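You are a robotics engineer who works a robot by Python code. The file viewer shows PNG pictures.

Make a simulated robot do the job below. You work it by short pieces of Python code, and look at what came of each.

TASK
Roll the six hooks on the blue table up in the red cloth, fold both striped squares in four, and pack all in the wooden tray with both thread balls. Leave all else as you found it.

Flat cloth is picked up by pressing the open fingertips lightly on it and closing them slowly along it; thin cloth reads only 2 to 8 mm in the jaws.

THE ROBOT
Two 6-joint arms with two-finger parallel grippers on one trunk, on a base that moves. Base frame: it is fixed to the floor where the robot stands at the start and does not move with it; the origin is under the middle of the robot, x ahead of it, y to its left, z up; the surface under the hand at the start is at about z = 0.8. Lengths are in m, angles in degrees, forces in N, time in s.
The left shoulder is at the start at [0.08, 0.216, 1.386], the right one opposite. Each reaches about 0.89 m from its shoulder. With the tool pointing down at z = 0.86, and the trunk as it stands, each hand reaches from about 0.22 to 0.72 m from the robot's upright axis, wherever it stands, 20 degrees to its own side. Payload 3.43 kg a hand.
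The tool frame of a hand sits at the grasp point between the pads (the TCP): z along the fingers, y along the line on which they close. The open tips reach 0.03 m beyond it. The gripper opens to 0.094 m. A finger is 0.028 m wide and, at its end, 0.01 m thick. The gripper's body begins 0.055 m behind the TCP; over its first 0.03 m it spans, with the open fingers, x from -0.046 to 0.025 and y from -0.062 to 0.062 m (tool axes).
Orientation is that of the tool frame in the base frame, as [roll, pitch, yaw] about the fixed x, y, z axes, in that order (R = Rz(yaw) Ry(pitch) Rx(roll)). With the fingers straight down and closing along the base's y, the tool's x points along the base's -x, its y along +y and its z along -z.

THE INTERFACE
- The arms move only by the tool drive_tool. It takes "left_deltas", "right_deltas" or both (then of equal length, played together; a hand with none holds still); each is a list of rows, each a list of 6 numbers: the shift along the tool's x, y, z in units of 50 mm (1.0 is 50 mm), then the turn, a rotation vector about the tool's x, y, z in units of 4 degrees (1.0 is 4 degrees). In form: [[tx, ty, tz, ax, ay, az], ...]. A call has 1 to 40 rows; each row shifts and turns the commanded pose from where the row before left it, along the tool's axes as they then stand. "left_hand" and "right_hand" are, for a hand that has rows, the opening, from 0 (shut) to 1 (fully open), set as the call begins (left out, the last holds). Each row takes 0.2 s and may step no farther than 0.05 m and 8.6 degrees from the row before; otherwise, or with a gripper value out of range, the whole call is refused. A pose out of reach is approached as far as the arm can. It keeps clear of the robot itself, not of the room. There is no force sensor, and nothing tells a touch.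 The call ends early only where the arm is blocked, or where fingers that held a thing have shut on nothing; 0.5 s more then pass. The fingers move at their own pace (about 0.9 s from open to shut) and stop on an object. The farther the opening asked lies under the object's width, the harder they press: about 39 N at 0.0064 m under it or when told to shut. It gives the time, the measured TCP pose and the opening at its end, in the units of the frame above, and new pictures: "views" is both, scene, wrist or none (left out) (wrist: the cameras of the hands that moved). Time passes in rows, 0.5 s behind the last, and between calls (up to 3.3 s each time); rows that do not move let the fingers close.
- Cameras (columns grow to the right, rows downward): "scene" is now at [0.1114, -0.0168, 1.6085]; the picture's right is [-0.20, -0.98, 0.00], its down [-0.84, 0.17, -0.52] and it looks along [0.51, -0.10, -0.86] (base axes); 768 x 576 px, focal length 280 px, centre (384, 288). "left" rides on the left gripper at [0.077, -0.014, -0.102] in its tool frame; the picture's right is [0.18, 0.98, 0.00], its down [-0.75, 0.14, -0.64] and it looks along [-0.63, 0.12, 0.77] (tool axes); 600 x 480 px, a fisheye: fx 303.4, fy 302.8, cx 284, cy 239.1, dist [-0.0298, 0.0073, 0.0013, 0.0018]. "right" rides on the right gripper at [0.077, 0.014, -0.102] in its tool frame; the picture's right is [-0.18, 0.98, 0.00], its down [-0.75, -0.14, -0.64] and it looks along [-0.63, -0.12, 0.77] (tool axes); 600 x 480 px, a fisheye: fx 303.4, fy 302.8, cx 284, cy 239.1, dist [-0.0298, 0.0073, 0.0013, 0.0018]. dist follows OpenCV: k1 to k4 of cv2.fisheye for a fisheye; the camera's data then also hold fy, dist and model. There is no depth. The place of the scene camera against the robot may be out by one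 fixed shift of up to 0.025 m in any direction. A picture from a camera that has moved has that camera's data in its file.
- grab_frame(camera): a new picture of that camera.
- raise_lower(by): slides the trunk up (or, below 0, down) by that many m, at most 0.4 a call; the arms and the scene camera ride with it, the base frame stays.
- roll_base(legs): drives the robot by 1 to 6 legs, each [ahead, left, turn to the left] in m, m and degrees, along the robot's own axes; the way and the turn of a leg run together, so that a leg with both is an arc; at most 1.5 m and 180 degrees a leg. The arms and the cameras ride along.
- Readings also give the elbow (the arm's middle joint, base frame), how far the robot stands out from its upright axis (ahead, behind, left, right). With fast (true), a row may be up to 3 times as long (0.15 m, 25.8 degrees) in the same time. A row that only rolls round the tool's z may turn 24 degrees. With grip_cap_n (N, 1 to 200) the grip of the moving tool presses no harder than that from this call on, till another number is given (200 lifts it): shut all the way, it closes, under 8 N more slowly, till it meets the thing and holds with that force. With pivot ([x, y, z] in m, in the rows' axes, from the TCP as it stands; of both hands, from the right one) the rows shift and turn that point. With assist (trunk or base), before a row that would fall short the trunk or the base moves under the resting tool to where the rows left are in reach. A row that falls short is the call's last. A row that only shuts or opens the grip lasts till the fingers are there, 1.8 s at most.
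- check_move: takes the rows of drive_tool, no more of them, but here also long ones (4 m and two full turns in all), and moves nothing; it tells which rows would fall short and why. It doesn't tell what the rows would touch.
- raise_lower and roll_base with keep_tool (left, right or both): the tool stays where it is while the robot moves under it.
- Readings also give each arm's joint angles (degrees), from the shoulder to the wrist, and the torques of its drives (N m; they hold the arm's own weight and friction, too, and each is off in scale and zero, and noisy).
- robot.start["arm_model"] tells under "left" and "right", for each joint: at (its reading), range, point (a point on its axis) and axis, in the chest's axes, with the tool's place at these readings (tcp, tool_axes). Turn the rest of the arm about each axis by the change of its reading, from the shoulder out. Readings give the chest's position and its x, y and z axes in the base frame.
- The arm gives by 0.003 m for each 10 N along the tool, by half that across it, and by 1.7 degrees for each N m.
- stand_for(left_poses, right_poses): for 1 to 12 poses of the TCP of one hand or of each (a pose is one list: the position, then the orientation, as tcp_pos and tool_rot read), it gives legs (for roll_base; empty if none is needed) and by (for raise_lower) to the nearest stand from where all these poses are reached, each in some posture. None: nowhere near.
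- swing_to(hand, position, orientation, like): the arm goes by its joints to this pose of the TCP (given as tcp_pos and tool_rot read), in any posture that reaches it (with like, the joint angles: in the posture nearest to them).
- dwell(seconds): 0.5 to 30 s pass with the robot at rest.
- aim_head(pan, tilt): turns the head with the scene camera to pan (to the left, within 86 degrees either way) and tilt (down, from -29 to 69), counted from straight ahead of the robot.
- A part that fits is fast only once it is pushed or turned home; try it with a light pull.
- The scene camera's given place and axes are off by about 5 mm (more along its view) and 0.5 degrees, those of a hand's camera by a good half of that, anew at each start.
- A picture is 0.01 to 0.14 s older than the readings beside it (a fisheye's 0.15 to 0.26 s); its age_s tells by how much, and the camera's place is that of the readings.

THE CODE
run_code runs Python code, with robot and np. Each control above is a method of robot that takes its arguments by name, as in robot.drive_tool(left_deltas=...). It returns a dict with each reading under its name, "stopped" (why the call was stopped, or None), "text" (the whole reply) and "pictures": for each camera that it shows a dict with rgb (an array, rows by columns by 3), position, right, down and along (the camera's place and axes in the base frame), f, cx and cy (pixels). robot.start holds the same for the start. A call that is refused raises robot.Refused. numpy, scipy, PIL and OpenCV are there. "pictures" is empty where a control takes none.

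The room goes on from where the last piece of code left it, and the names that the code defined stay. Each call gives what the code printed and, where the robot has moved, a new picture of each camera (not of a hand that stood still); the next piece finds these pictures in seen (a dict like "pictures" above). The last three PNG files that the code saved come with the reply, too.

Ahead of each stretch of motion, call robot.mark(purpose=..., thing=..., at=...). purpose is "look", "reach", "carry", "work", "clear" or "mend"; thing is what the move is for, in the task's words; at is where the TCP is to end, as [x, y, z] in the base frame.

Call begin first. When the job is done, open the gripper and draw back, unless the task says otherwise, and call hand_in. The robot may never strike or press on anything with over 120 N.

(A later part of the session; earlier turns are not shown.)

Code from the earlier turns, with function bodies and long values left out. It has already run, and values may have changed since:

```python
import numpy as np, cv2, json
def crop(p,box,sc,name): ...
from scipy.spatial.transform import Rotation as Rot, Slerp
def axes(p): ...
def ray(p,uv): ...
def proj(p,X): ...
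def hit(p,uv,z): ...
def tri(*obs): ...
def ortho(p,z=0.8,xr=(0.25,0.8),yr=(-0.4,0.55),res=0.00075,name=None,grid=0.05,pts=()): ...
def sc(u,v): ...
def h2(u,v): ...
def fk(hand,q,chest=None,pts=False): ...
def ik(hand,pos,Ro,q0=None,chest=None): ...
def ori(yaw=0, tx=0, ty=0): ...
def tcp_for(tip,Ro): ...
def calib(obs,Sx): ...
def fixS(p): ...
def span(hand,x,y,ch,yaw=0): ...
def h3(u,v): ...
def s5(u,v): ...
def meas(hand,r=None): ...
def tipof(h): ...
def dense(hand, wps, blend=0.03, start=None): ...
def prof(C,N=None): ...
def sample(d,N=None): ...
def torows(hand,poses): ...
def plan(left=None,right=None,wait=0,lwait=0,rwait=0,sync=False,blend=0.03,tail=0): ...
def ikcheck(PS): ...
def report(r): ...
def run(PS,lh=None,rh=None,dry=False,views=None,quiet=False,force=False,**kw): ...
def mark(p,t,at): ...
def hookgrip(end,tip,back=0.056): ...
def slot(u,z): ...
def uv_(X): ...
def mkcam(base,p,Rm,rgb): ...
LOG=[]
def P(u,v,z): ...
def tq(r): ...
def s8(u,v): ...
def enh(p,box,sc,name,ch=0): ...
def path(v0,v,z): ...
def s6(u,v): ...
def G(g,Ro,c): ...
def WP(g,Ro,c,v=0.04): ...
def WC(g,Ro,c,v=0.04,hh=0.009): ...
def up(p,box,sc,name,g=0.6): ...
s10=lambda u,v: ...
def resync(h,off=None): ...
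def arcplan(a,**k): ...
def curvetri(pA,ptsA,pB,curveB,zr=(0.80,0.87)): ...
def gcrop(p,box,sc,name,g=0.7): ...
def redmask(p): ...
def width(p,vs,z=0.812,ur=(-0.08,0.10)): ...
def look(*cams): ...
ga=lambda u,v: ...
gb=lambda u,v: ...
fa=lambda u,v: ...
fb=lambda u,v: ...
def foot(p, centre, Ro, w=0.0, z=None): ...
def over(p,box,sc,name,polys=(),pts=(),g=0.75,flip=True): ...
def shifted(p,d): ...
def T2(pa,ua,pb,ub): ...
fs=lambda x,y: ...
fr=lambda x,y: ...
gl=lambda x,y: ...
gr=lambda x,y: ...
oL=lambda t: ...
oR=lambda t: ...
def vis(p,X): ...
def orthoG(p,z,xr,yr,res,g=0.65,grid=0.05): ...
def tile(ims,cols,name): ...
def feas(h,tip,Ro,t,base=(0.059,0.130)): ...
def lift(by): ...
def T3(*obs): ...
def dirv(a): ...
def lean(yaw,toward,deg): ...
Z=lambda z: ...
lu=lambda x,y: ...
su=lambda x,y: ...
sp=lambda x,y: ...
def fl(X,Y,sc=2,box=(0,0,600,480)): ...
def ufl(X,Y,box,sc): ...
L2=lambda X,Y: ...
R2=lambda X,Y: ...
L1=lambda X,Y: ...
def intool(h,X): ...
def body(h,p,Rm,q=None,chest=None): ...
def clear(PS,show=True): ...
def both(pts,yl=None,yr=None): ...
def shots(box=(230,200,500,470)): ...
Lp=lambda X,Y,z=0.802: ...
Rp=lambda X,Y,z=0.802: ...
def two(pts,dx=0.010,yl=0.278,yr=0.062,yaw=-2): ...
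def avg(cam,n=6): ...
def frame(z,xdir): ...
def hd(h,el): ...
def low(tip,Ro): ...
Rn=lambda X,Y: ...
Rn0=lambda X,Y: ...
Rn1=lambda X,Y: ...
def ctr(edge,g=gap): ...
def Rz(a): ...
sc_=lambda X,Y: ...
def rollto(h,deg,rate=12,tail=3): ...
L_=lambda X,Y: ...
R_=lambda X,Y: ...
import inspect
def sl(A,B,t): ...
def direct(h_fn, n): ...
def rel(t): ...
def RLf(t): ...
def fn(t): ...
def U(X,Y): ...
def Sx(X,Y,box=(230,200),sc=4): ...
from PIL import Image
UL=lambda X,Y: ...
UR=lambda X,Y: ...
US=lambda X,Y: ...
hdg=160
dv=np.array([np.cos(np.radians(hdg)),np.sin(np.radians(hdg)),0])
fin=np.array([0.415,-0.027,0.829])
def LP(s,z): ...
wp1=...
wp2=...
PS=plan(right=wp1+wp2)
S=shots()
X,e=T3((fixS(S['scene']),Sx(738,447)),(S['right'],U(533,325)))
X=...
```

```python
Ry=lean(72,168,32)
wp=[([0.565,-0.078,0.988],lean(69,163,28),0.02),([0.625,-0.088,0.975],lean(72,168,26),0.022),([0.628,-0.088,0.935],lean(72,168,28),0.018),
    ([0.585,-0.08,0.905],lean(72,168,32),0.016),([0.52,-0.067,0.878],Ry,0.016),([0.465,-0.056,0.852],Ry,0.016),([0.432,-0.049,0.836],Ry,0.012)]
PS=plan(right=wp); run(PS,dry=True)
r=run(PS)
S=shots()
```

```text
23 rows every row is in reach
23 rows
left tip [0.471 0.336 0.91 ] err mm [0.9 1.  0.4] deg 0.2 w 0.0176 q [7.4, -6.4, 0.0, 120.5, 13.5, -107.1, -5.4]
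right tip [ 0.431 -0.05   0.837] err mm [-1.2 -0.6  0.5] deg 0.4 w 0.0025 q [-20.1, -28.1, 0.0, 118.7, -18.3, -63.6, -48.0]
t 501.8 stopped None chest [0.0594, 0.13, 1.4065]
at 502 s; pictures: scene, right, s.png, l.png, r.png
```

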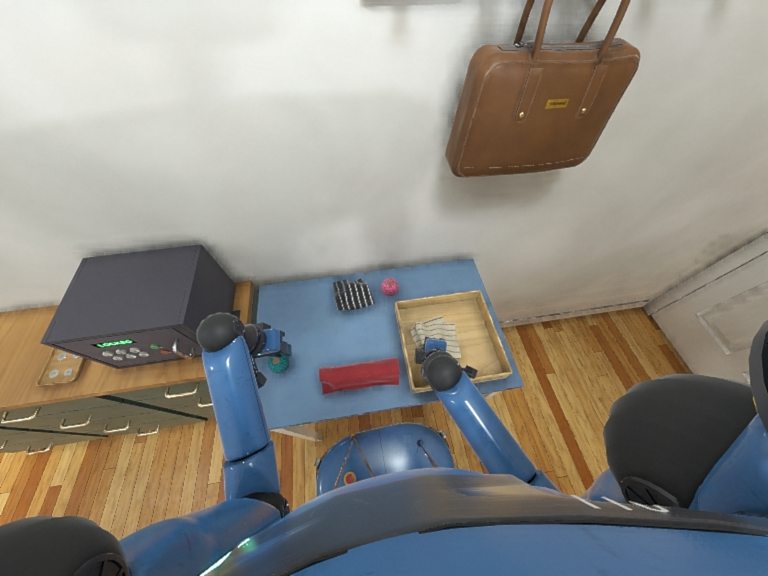

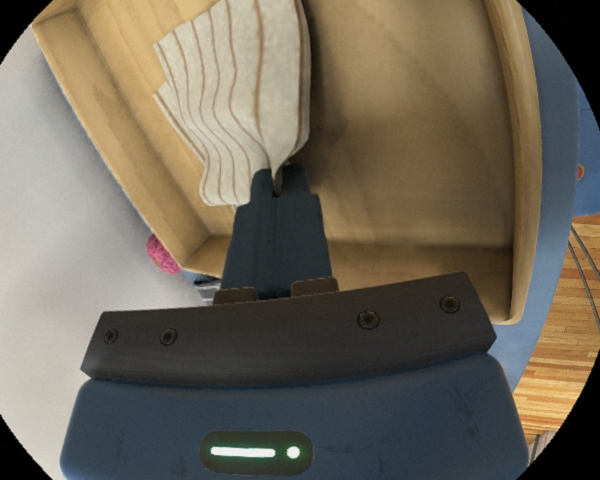

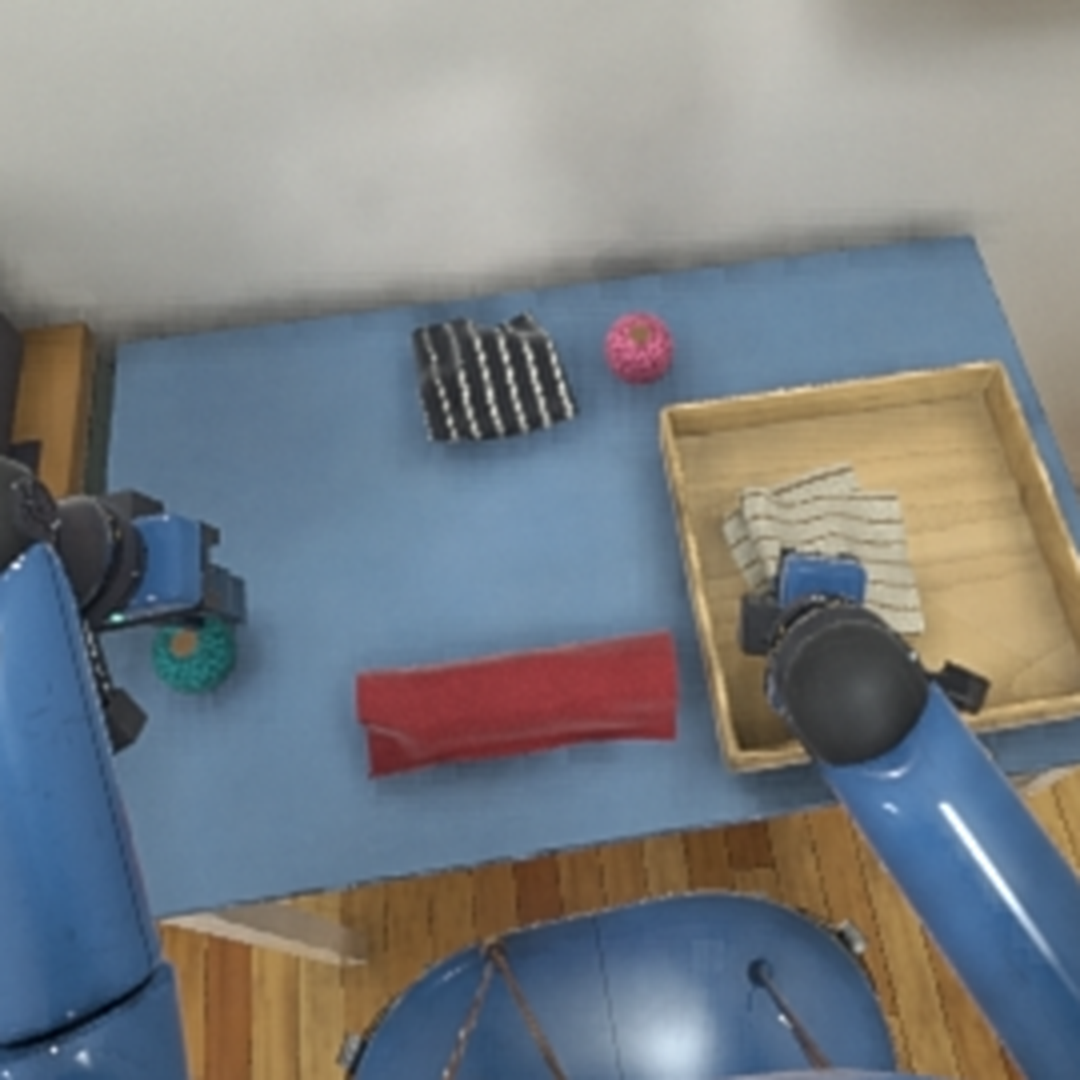

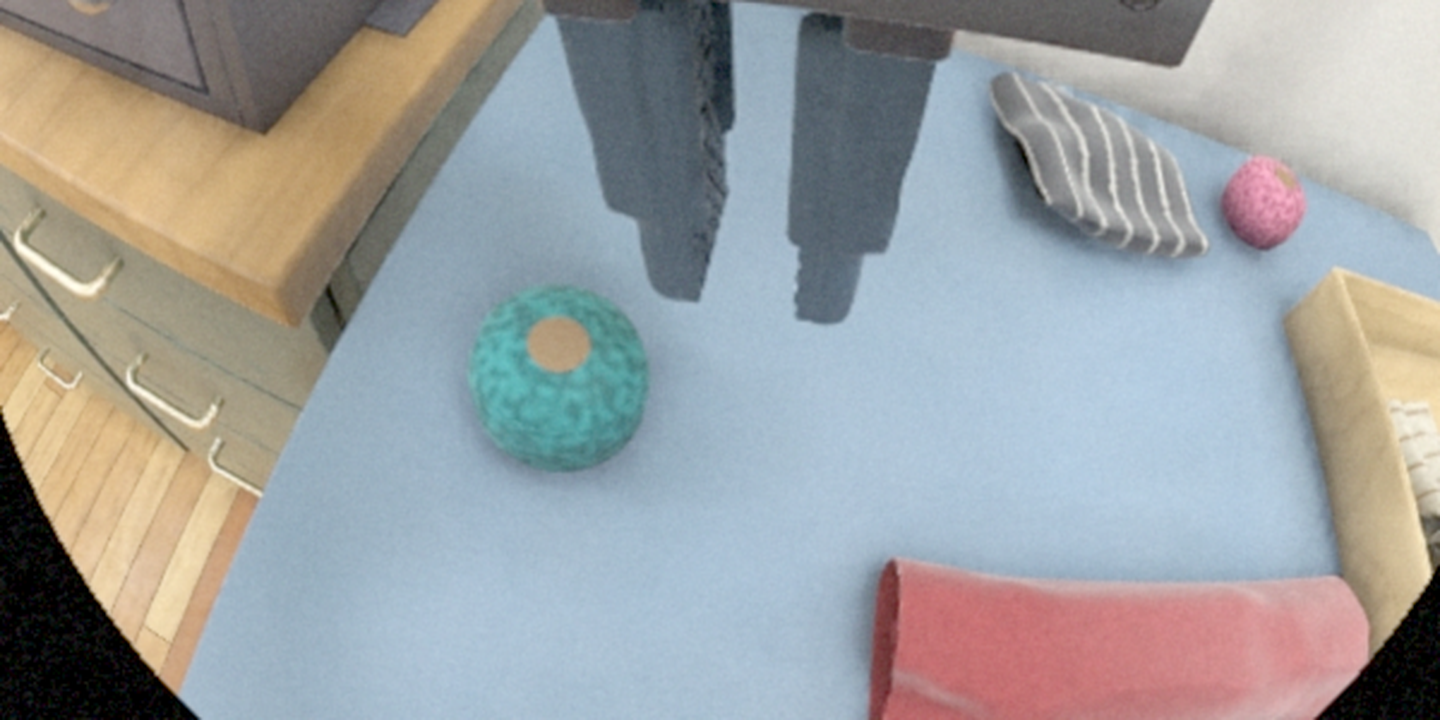

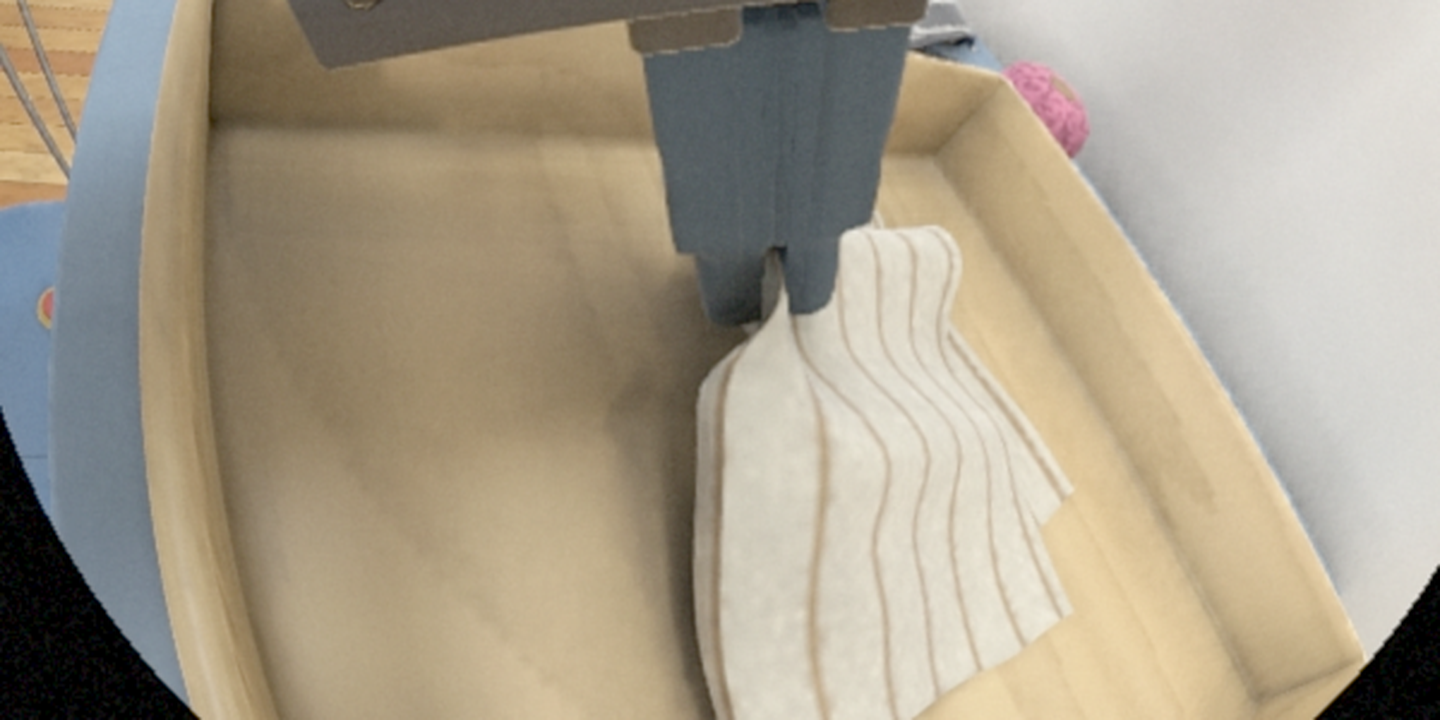

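```python
look('scene','right');S2=LOG[-1]
ims=[ortho(S2['right'],0.816,(0.38,0.60),(-0.20,0.02),0.0003,None,0.02),ortho(fixS(S2['scene']),0.816,(0.38,0.60),(-0.20,0.02),0.0003,None,0.02)]
Image.fromarray(np.hstack([np.array(i) for i in ims])).save('o.png')
up(S2['right'],(130,0,330,230),5,'r.png'); crop(S2['scene'],(400,305,475,370),14,'s.png')
print(Rp(1072,610,0.816),Rp(1072,490,0.812),Rp(955,240,0.825))
```

```text
[ 0.491 -0.162  0.816] [ 0.528 -0.136  0.812] [ 0.527 -0.046  0.825]
at 502 s; pictures: o.png, r.png, s.png
```

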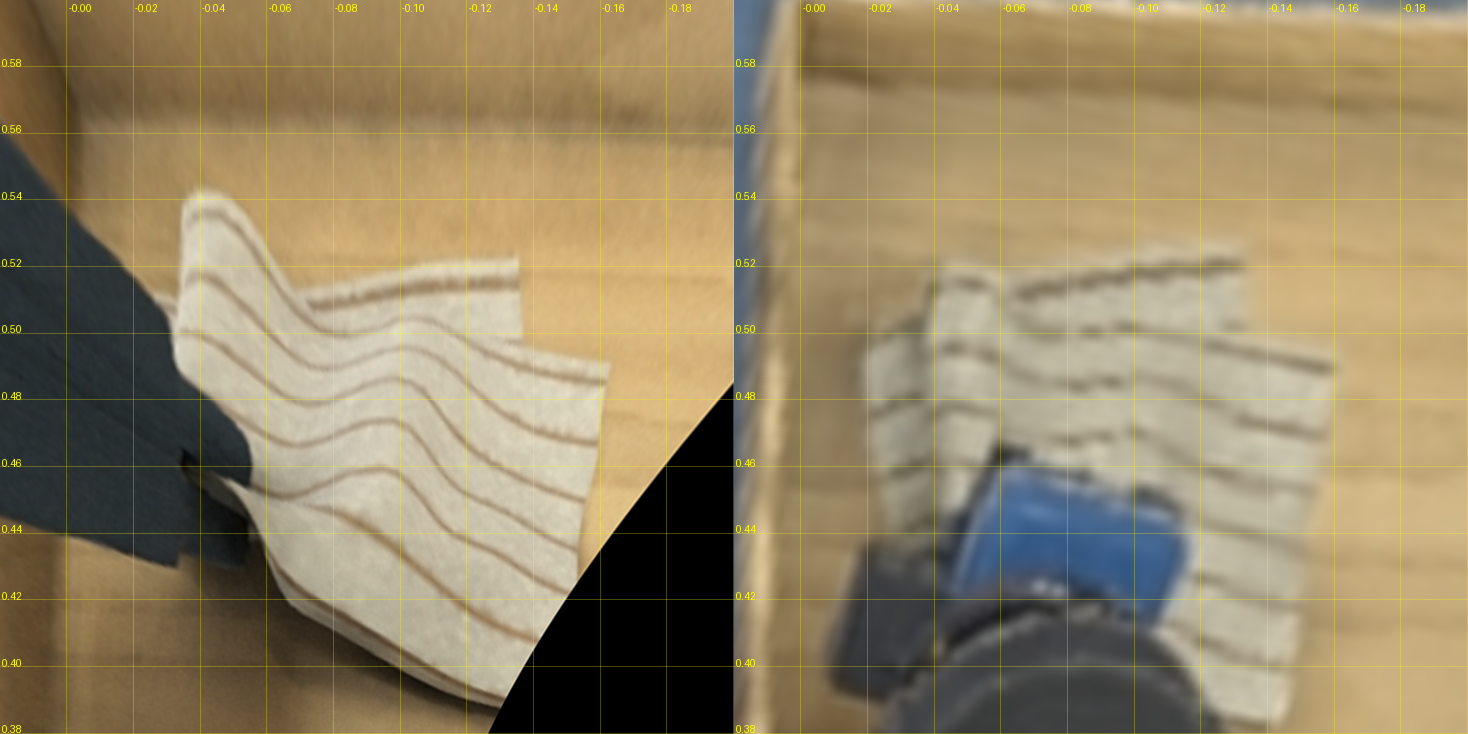

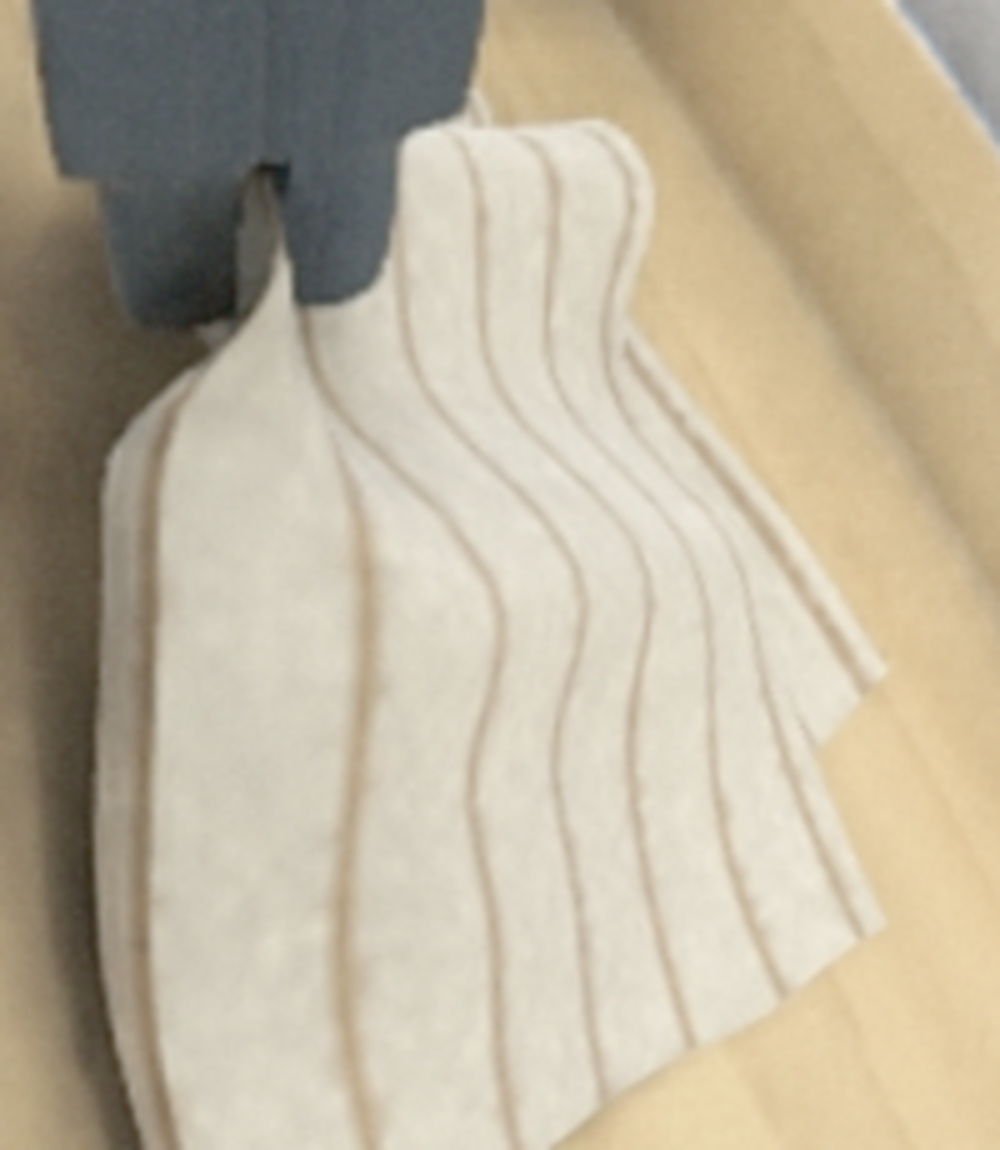

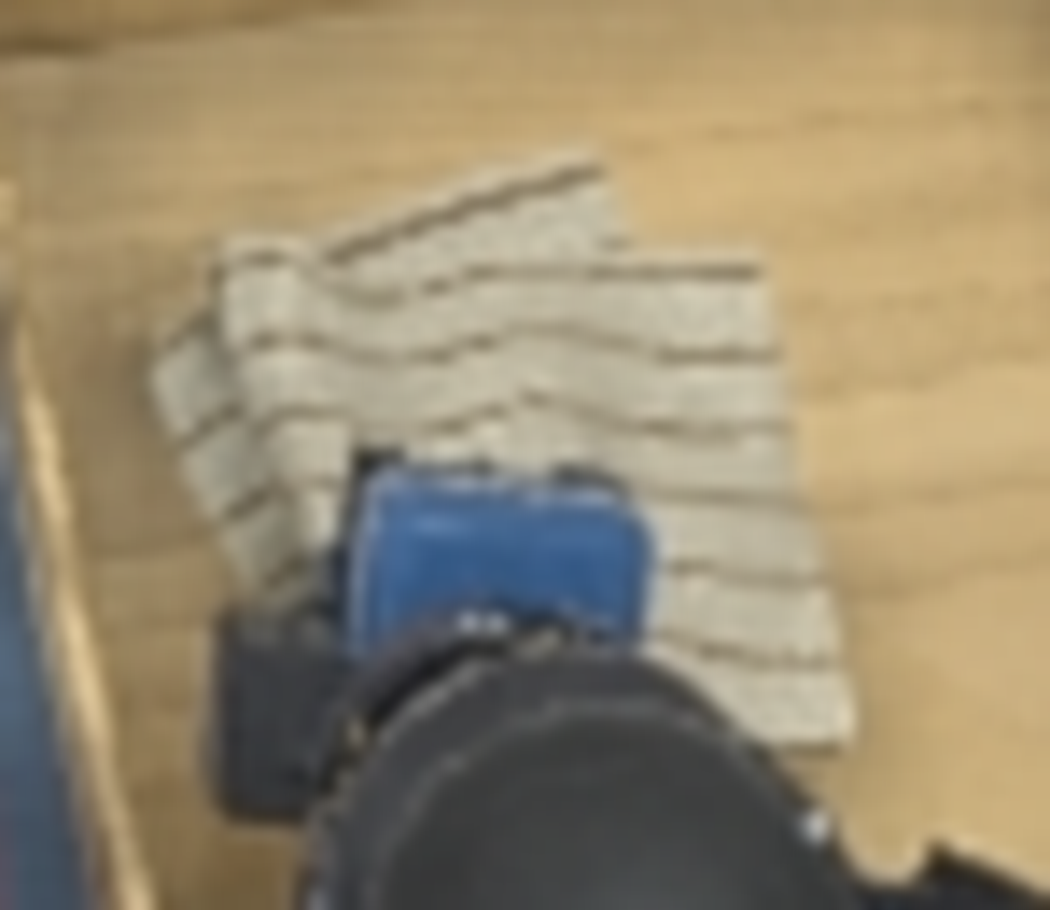

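```python
mark('work','beige striped square, second fold',[0.428,-0.03,0.834])
PS=plan(right=[([0.428,-0.029,0.835],lean(90,180,32),0.005)]); run(PS,dry=True)
r=run(PS)
def orth2(z=0.816,xr=(0.36,0.60),yr=(-0.22,0.02)):
    global S2
    look('scene','right');S2=LOG[-1]
    ims=[ortho(S2['right'],z,xr,yr,0.0003,None,0.02),ortho(fixS(S2['scene']),z,xr,yr,0.0003,None,0.02)]
    Image.fromarray(np.hstack([np.array(i) for i in ims])).save('o.png')
    up(S2['right'],(0,0,600,300),2.4,'r.png')
orth2()
```

```text
6 rows every row is in reach
6 rows
left tip [0.471 0.336 0.91 ] err mm [1.  1.  0.4] deg 0.2 w 0.0176 q [7.4, -6.4, 0.0, 120.5, 13.5, -107.1, -5.4]
right tip [ 0.427 -0.029  0.835] err mm [-1.  -0.1  0.5] deg 0.2 w 0.0025 q [-19.0, -29.2, 0.0, 119.2, -11.4, -60.2, -68.0]
t 503.4 stopped None chest [0.0594, 0.1301, 1.4065]
at 504 s; pictures: scene, right, o.png, r.png
```

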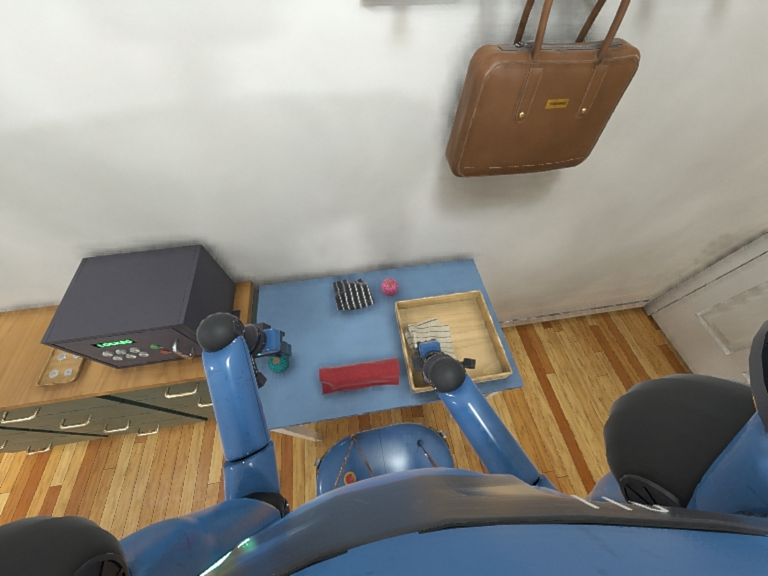

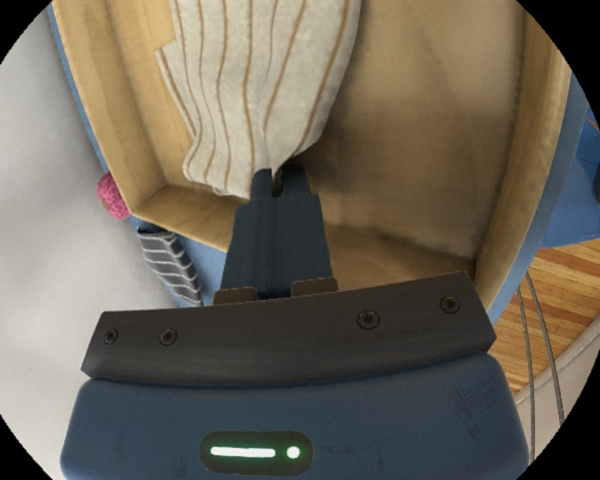

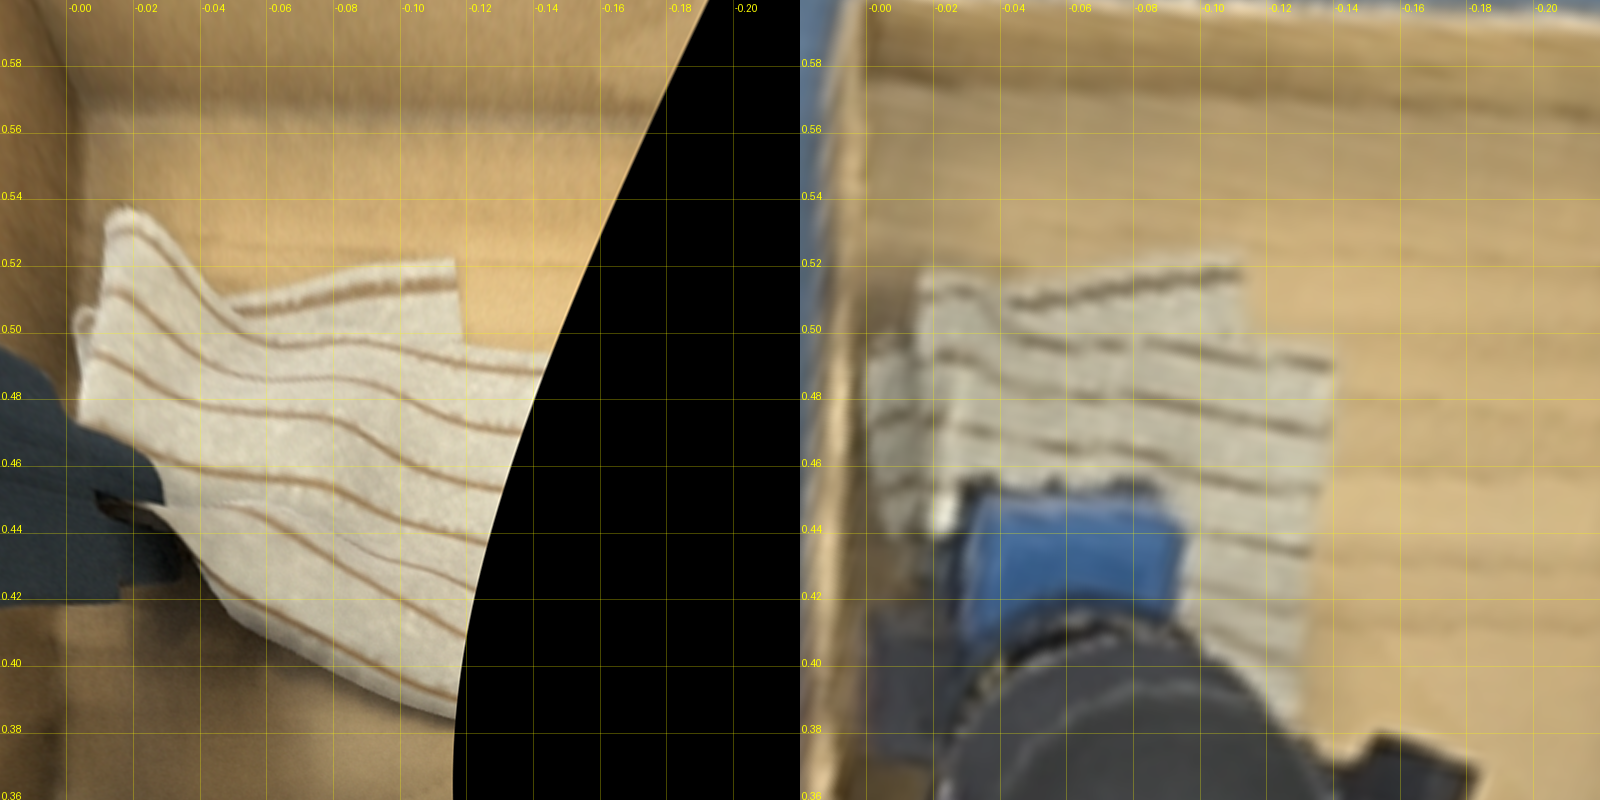

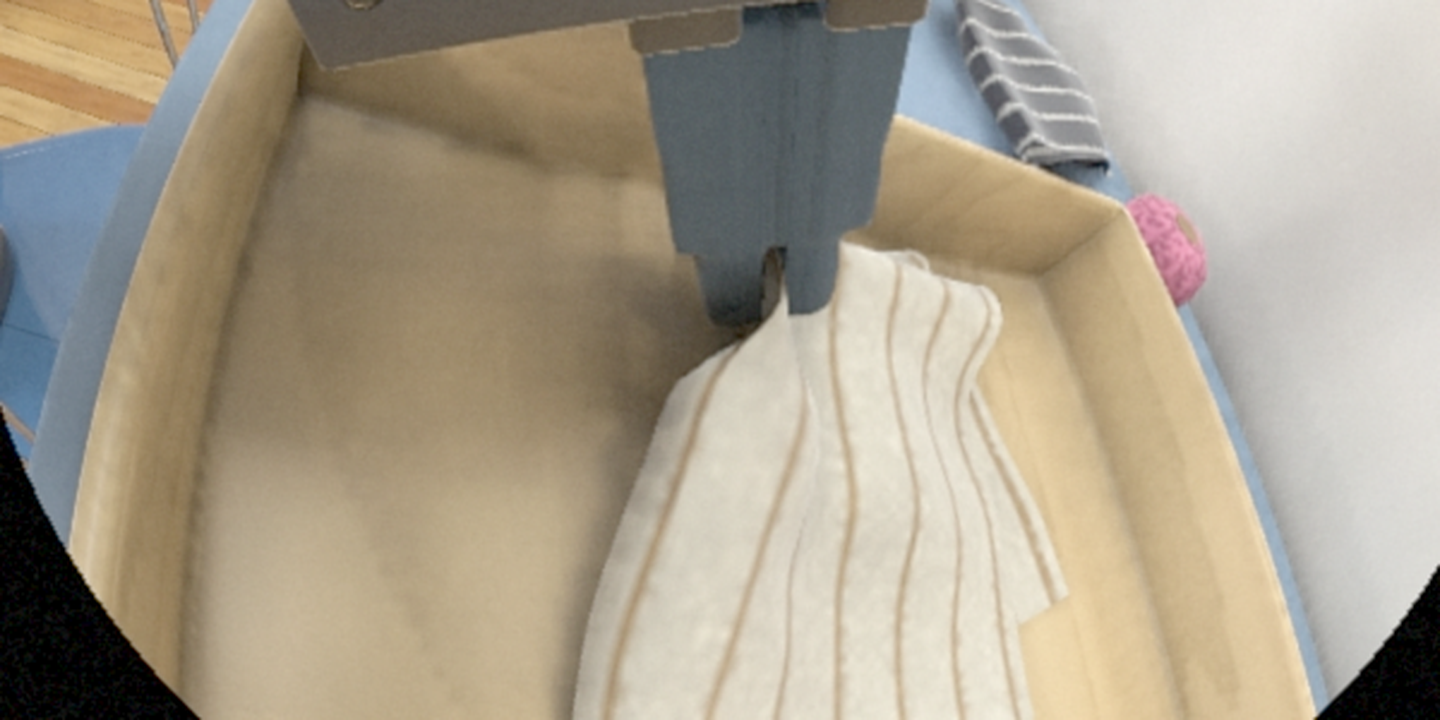

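```python
def diagR(h,inpl,ln,extra=0):
    # hanging plane normal to heading h; in-plane tilt inpl (ridge down); lean ln toward h; extra yaw
    R1=lean(h-90,h+90,inpl)
    ax=np.array([-np.sin(np.radians(h)),np.cos(np.radians(h)),0])
    return Rz(extra)@Rot.from_rotvec(ax*np.radians(ln)).as_matrix()@R1
print(diagR(135,25,0),diagR(135,25,30))
wp=[([0.46,-0.06,0.885],diagR(155,10,22),0.016),([0.505,-0.115,0.945],diagR(140,22,8),0.018),([0.535,-0.15,0.975],diagR(135,25,0),0.018)]
PS=plan(right=wp,left=[([0.455,0.25,0.93],ori(-70,-8,12),0.015)],sync=True)
print(clear(PS,False)); run(PS,dry=True)
```

```text
[[-0.641 -0.707  0.299]
 [-0.641  0.707  0.299]
 [-0.423 -0.    -0.906]] [[-0.491 -0.612  0.619]
 [-0.79   0.612 -0.022]
 [-0.366 -0.5   -0.785]]
(4, np.float64(0.263), 'body', 'body', np.float64(0.369))
14 rows every row is in reach
at 504 s; pictures: scene
```

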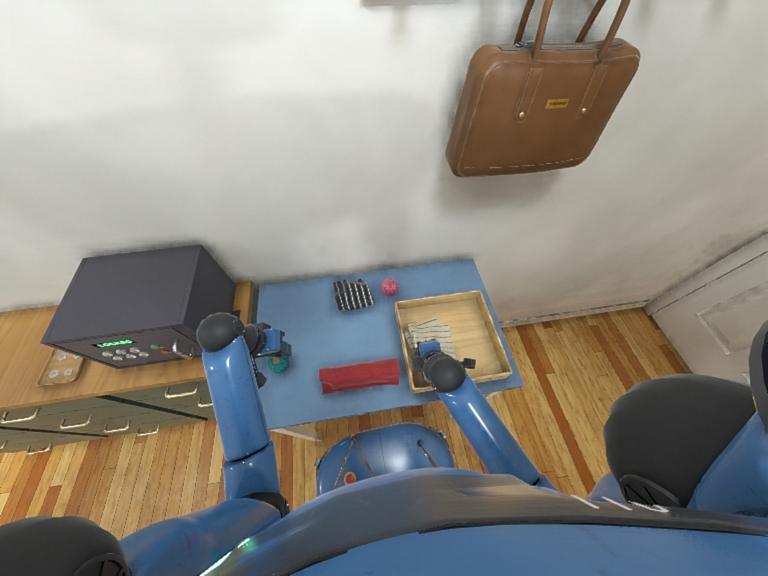

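```python
wp=[([0.44,-0.048,0.89],diagR(160,8,22),0.016),([0.48,-0.09,0.95],diagR(142,20,8),0.018),([0.53,-0.145,0.975],diagR(135,25,0),0.018)]
PS=plan(right=wp,left=[([0.455,0.25,0.93],ori(-70,-8,12),0.015)],sync=True)
mark('mend','beige striped square, layers out of line',[0.53,-0.145,0.975])
r=run(PS)
```

```text
14 rows
left tip [0.456 0.251 0.93 ] err mm [0.8 0.6 0.3] deg 0.1 w 0.0176 q [-9.3, -7.5, 0.0, 125.3, 11.0, -107.6, -56.5]
right tip [ 0.529 -0.145  0.975] err mm [-1.  -0.4 -0.1] deg 0.3 w 0.0025 q [22.2, 3.2, 0.0, 119.6, 24.7, -110.6, -56.2]
t 506.8 stopped None chest [0.0595, 0.13, 1.4065]
at 507 s; pictures: scene, right, left
```

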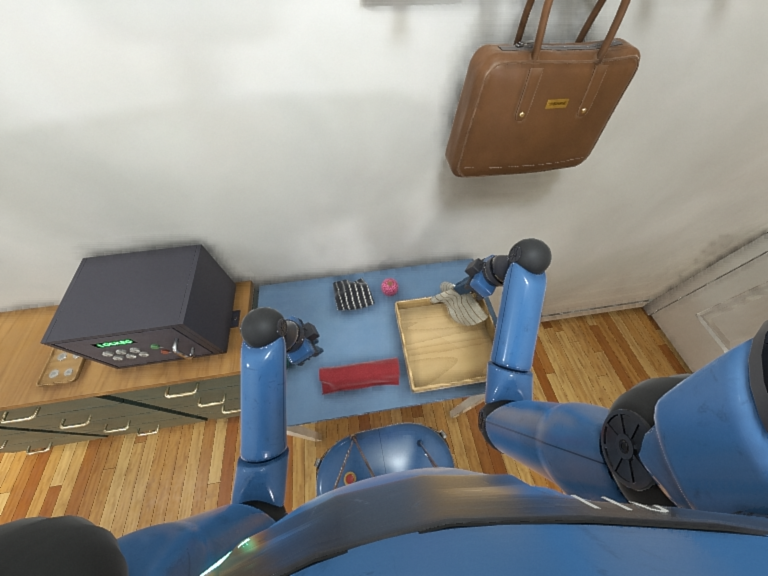

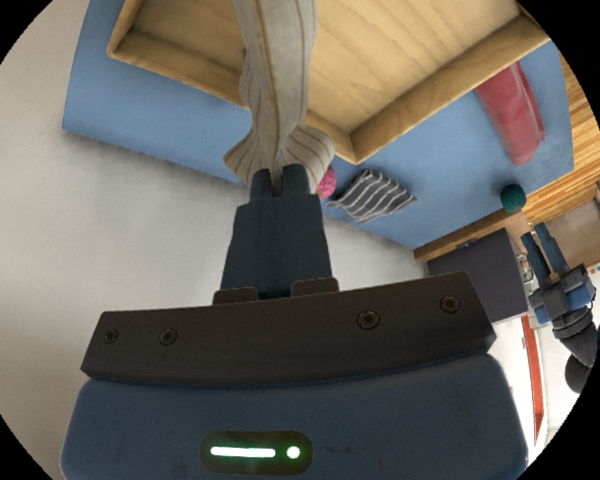

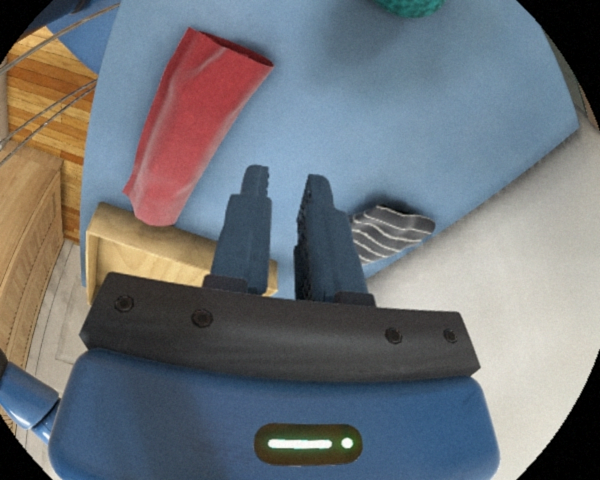

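```python
look('scene','left','right');S=LOG[-1]
uv=proj(S['left'],np.array([0.53,-0.145,0.90]));print(uv)
bl=(int(uv[0])-80,max(0,int(uv[1])-80),int(uv[0])+80,max(0,int(uv[1])-80)+160)
up(S['left'],bl,6,'l.png'); up(S['right'],(0,0,600,300),2.4,'r.png'); crop(S['scene'],(390,270,510,390),8,'s.png')
```

```text
[201.615 341.905]
at 507 s; pictures: l.png, r.png, s.png
```

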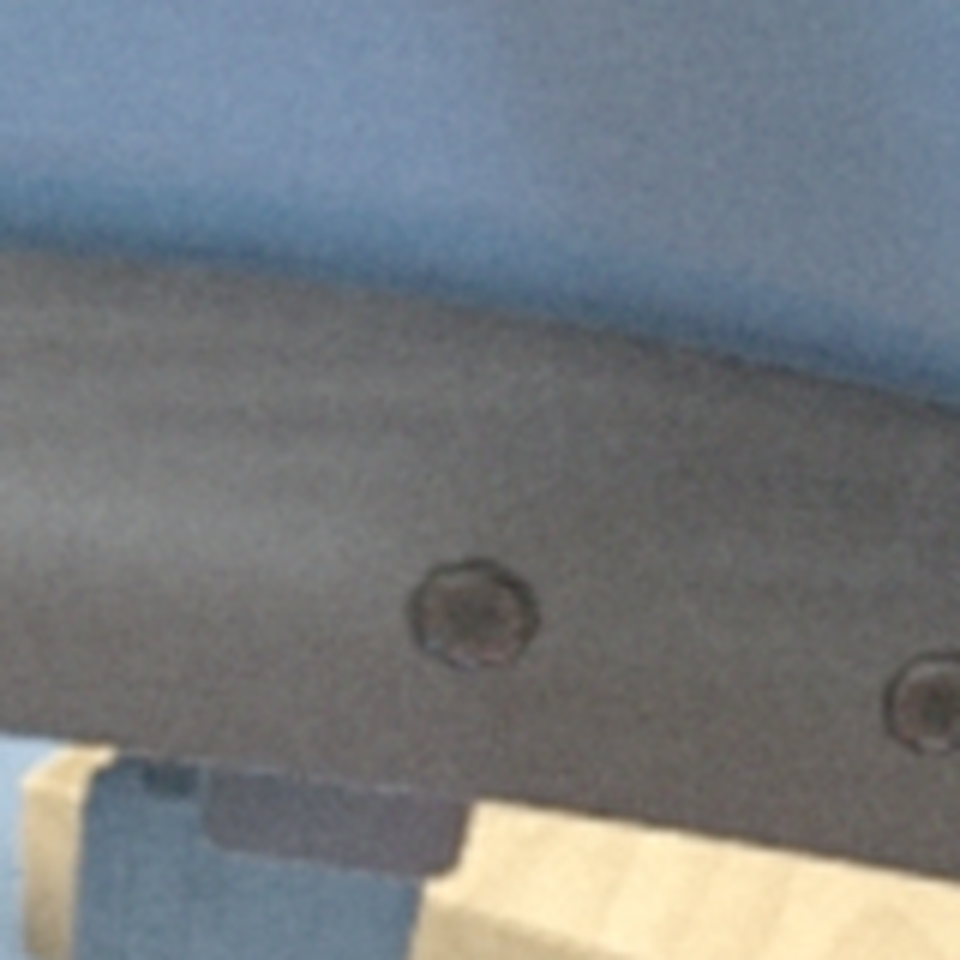

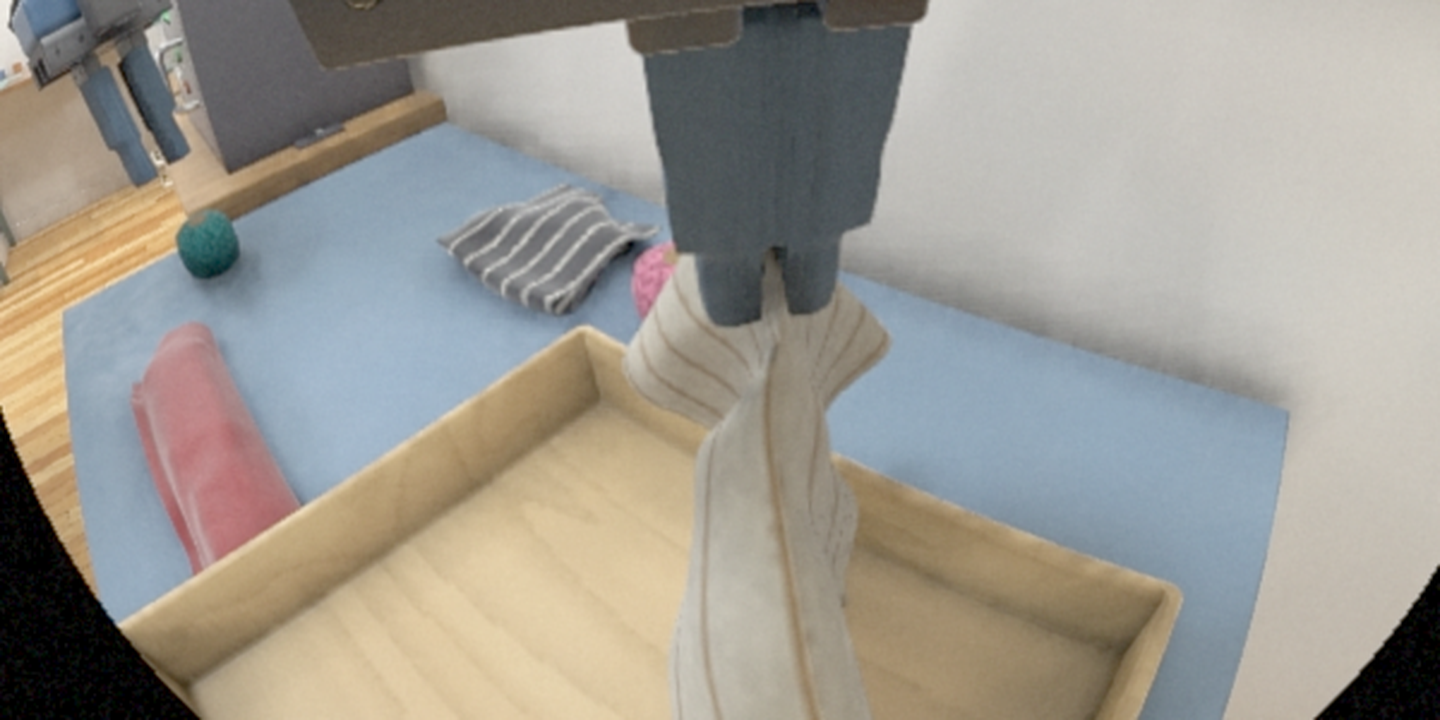

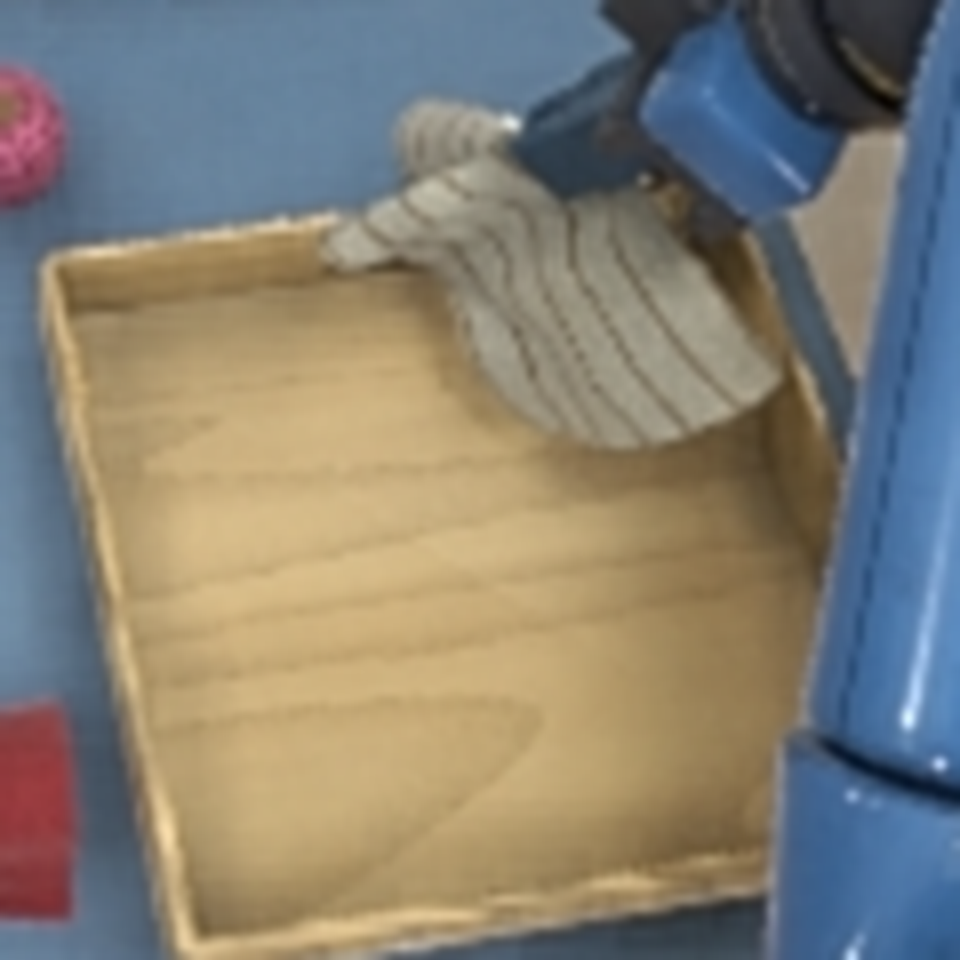

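```python
print(T3((fixS(S['scene']),(390+325/8-.5,270+250/8-.5)),(S['right'],U(625,360))),T3((fixS(S['scene']),(390+395/8-.5,270+135/8-.5)),(S['right'],U(890,342))))
wp=[([0.548,-0.172,0.962],diagR(135,25,0),0.012),([0.533,-0.156,0.940],diagR(135,25,4),0.012),([0.498,-0.12,0.912],diagR(135,25,11,5),0.014),
    ([0.458,-0.078,0.873],diagR(135,22,21,10),0.014),([0.425,-0.04,0.838],diagR(135,14,26,18),0.012)]
print(low(np.array(wp[-1][0]),wp[-1][1]),wp[-1][1])
PS=plan(right=wp,blend=0.012); run(PS,dry=True)
mark('carry','beige striped square',wp[-1][0])
r=run(PS)
orth2()
```

```text
(array([ 0.537, -0.082,  0.911]), array([0.3, 0.3])) (array([ 0.602, -0.136,  0.886]), array([8.3, 8.3]))
[array([ 0.325, -0.039,  0.88 ]), array([0.35 , 0.027, 0.895]), array([ 0.299, -0.127,  0.92 ])] [[-0.346 -0.801  0.489]
 [-0.913  0.408  0.022]
 [-0.217 -0.438 -0.872]]
21 rows every row is in reach
21 rows
left tip [0.456 0.251 0.93 ] err mm [0.6 0.7 0.2] deg 0.0 w 0.0176 q [-9.3, -7.5, 0.0, 125.3, 11.0, -107.5, -56.4]
right tip [ 0.424 -0.041  0.838] err mm [-1.5 -0.8  0. ] deg 0.4 w 0.0025 q [-13.0, -29.3, 0.0, 120.6, -5.5, -62.2, -52.2]
t 511.9 stopped None chest [0.0593, 0.13, 1.4065]
at 512 s; pictures: scene, right, o.png, r.png
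```

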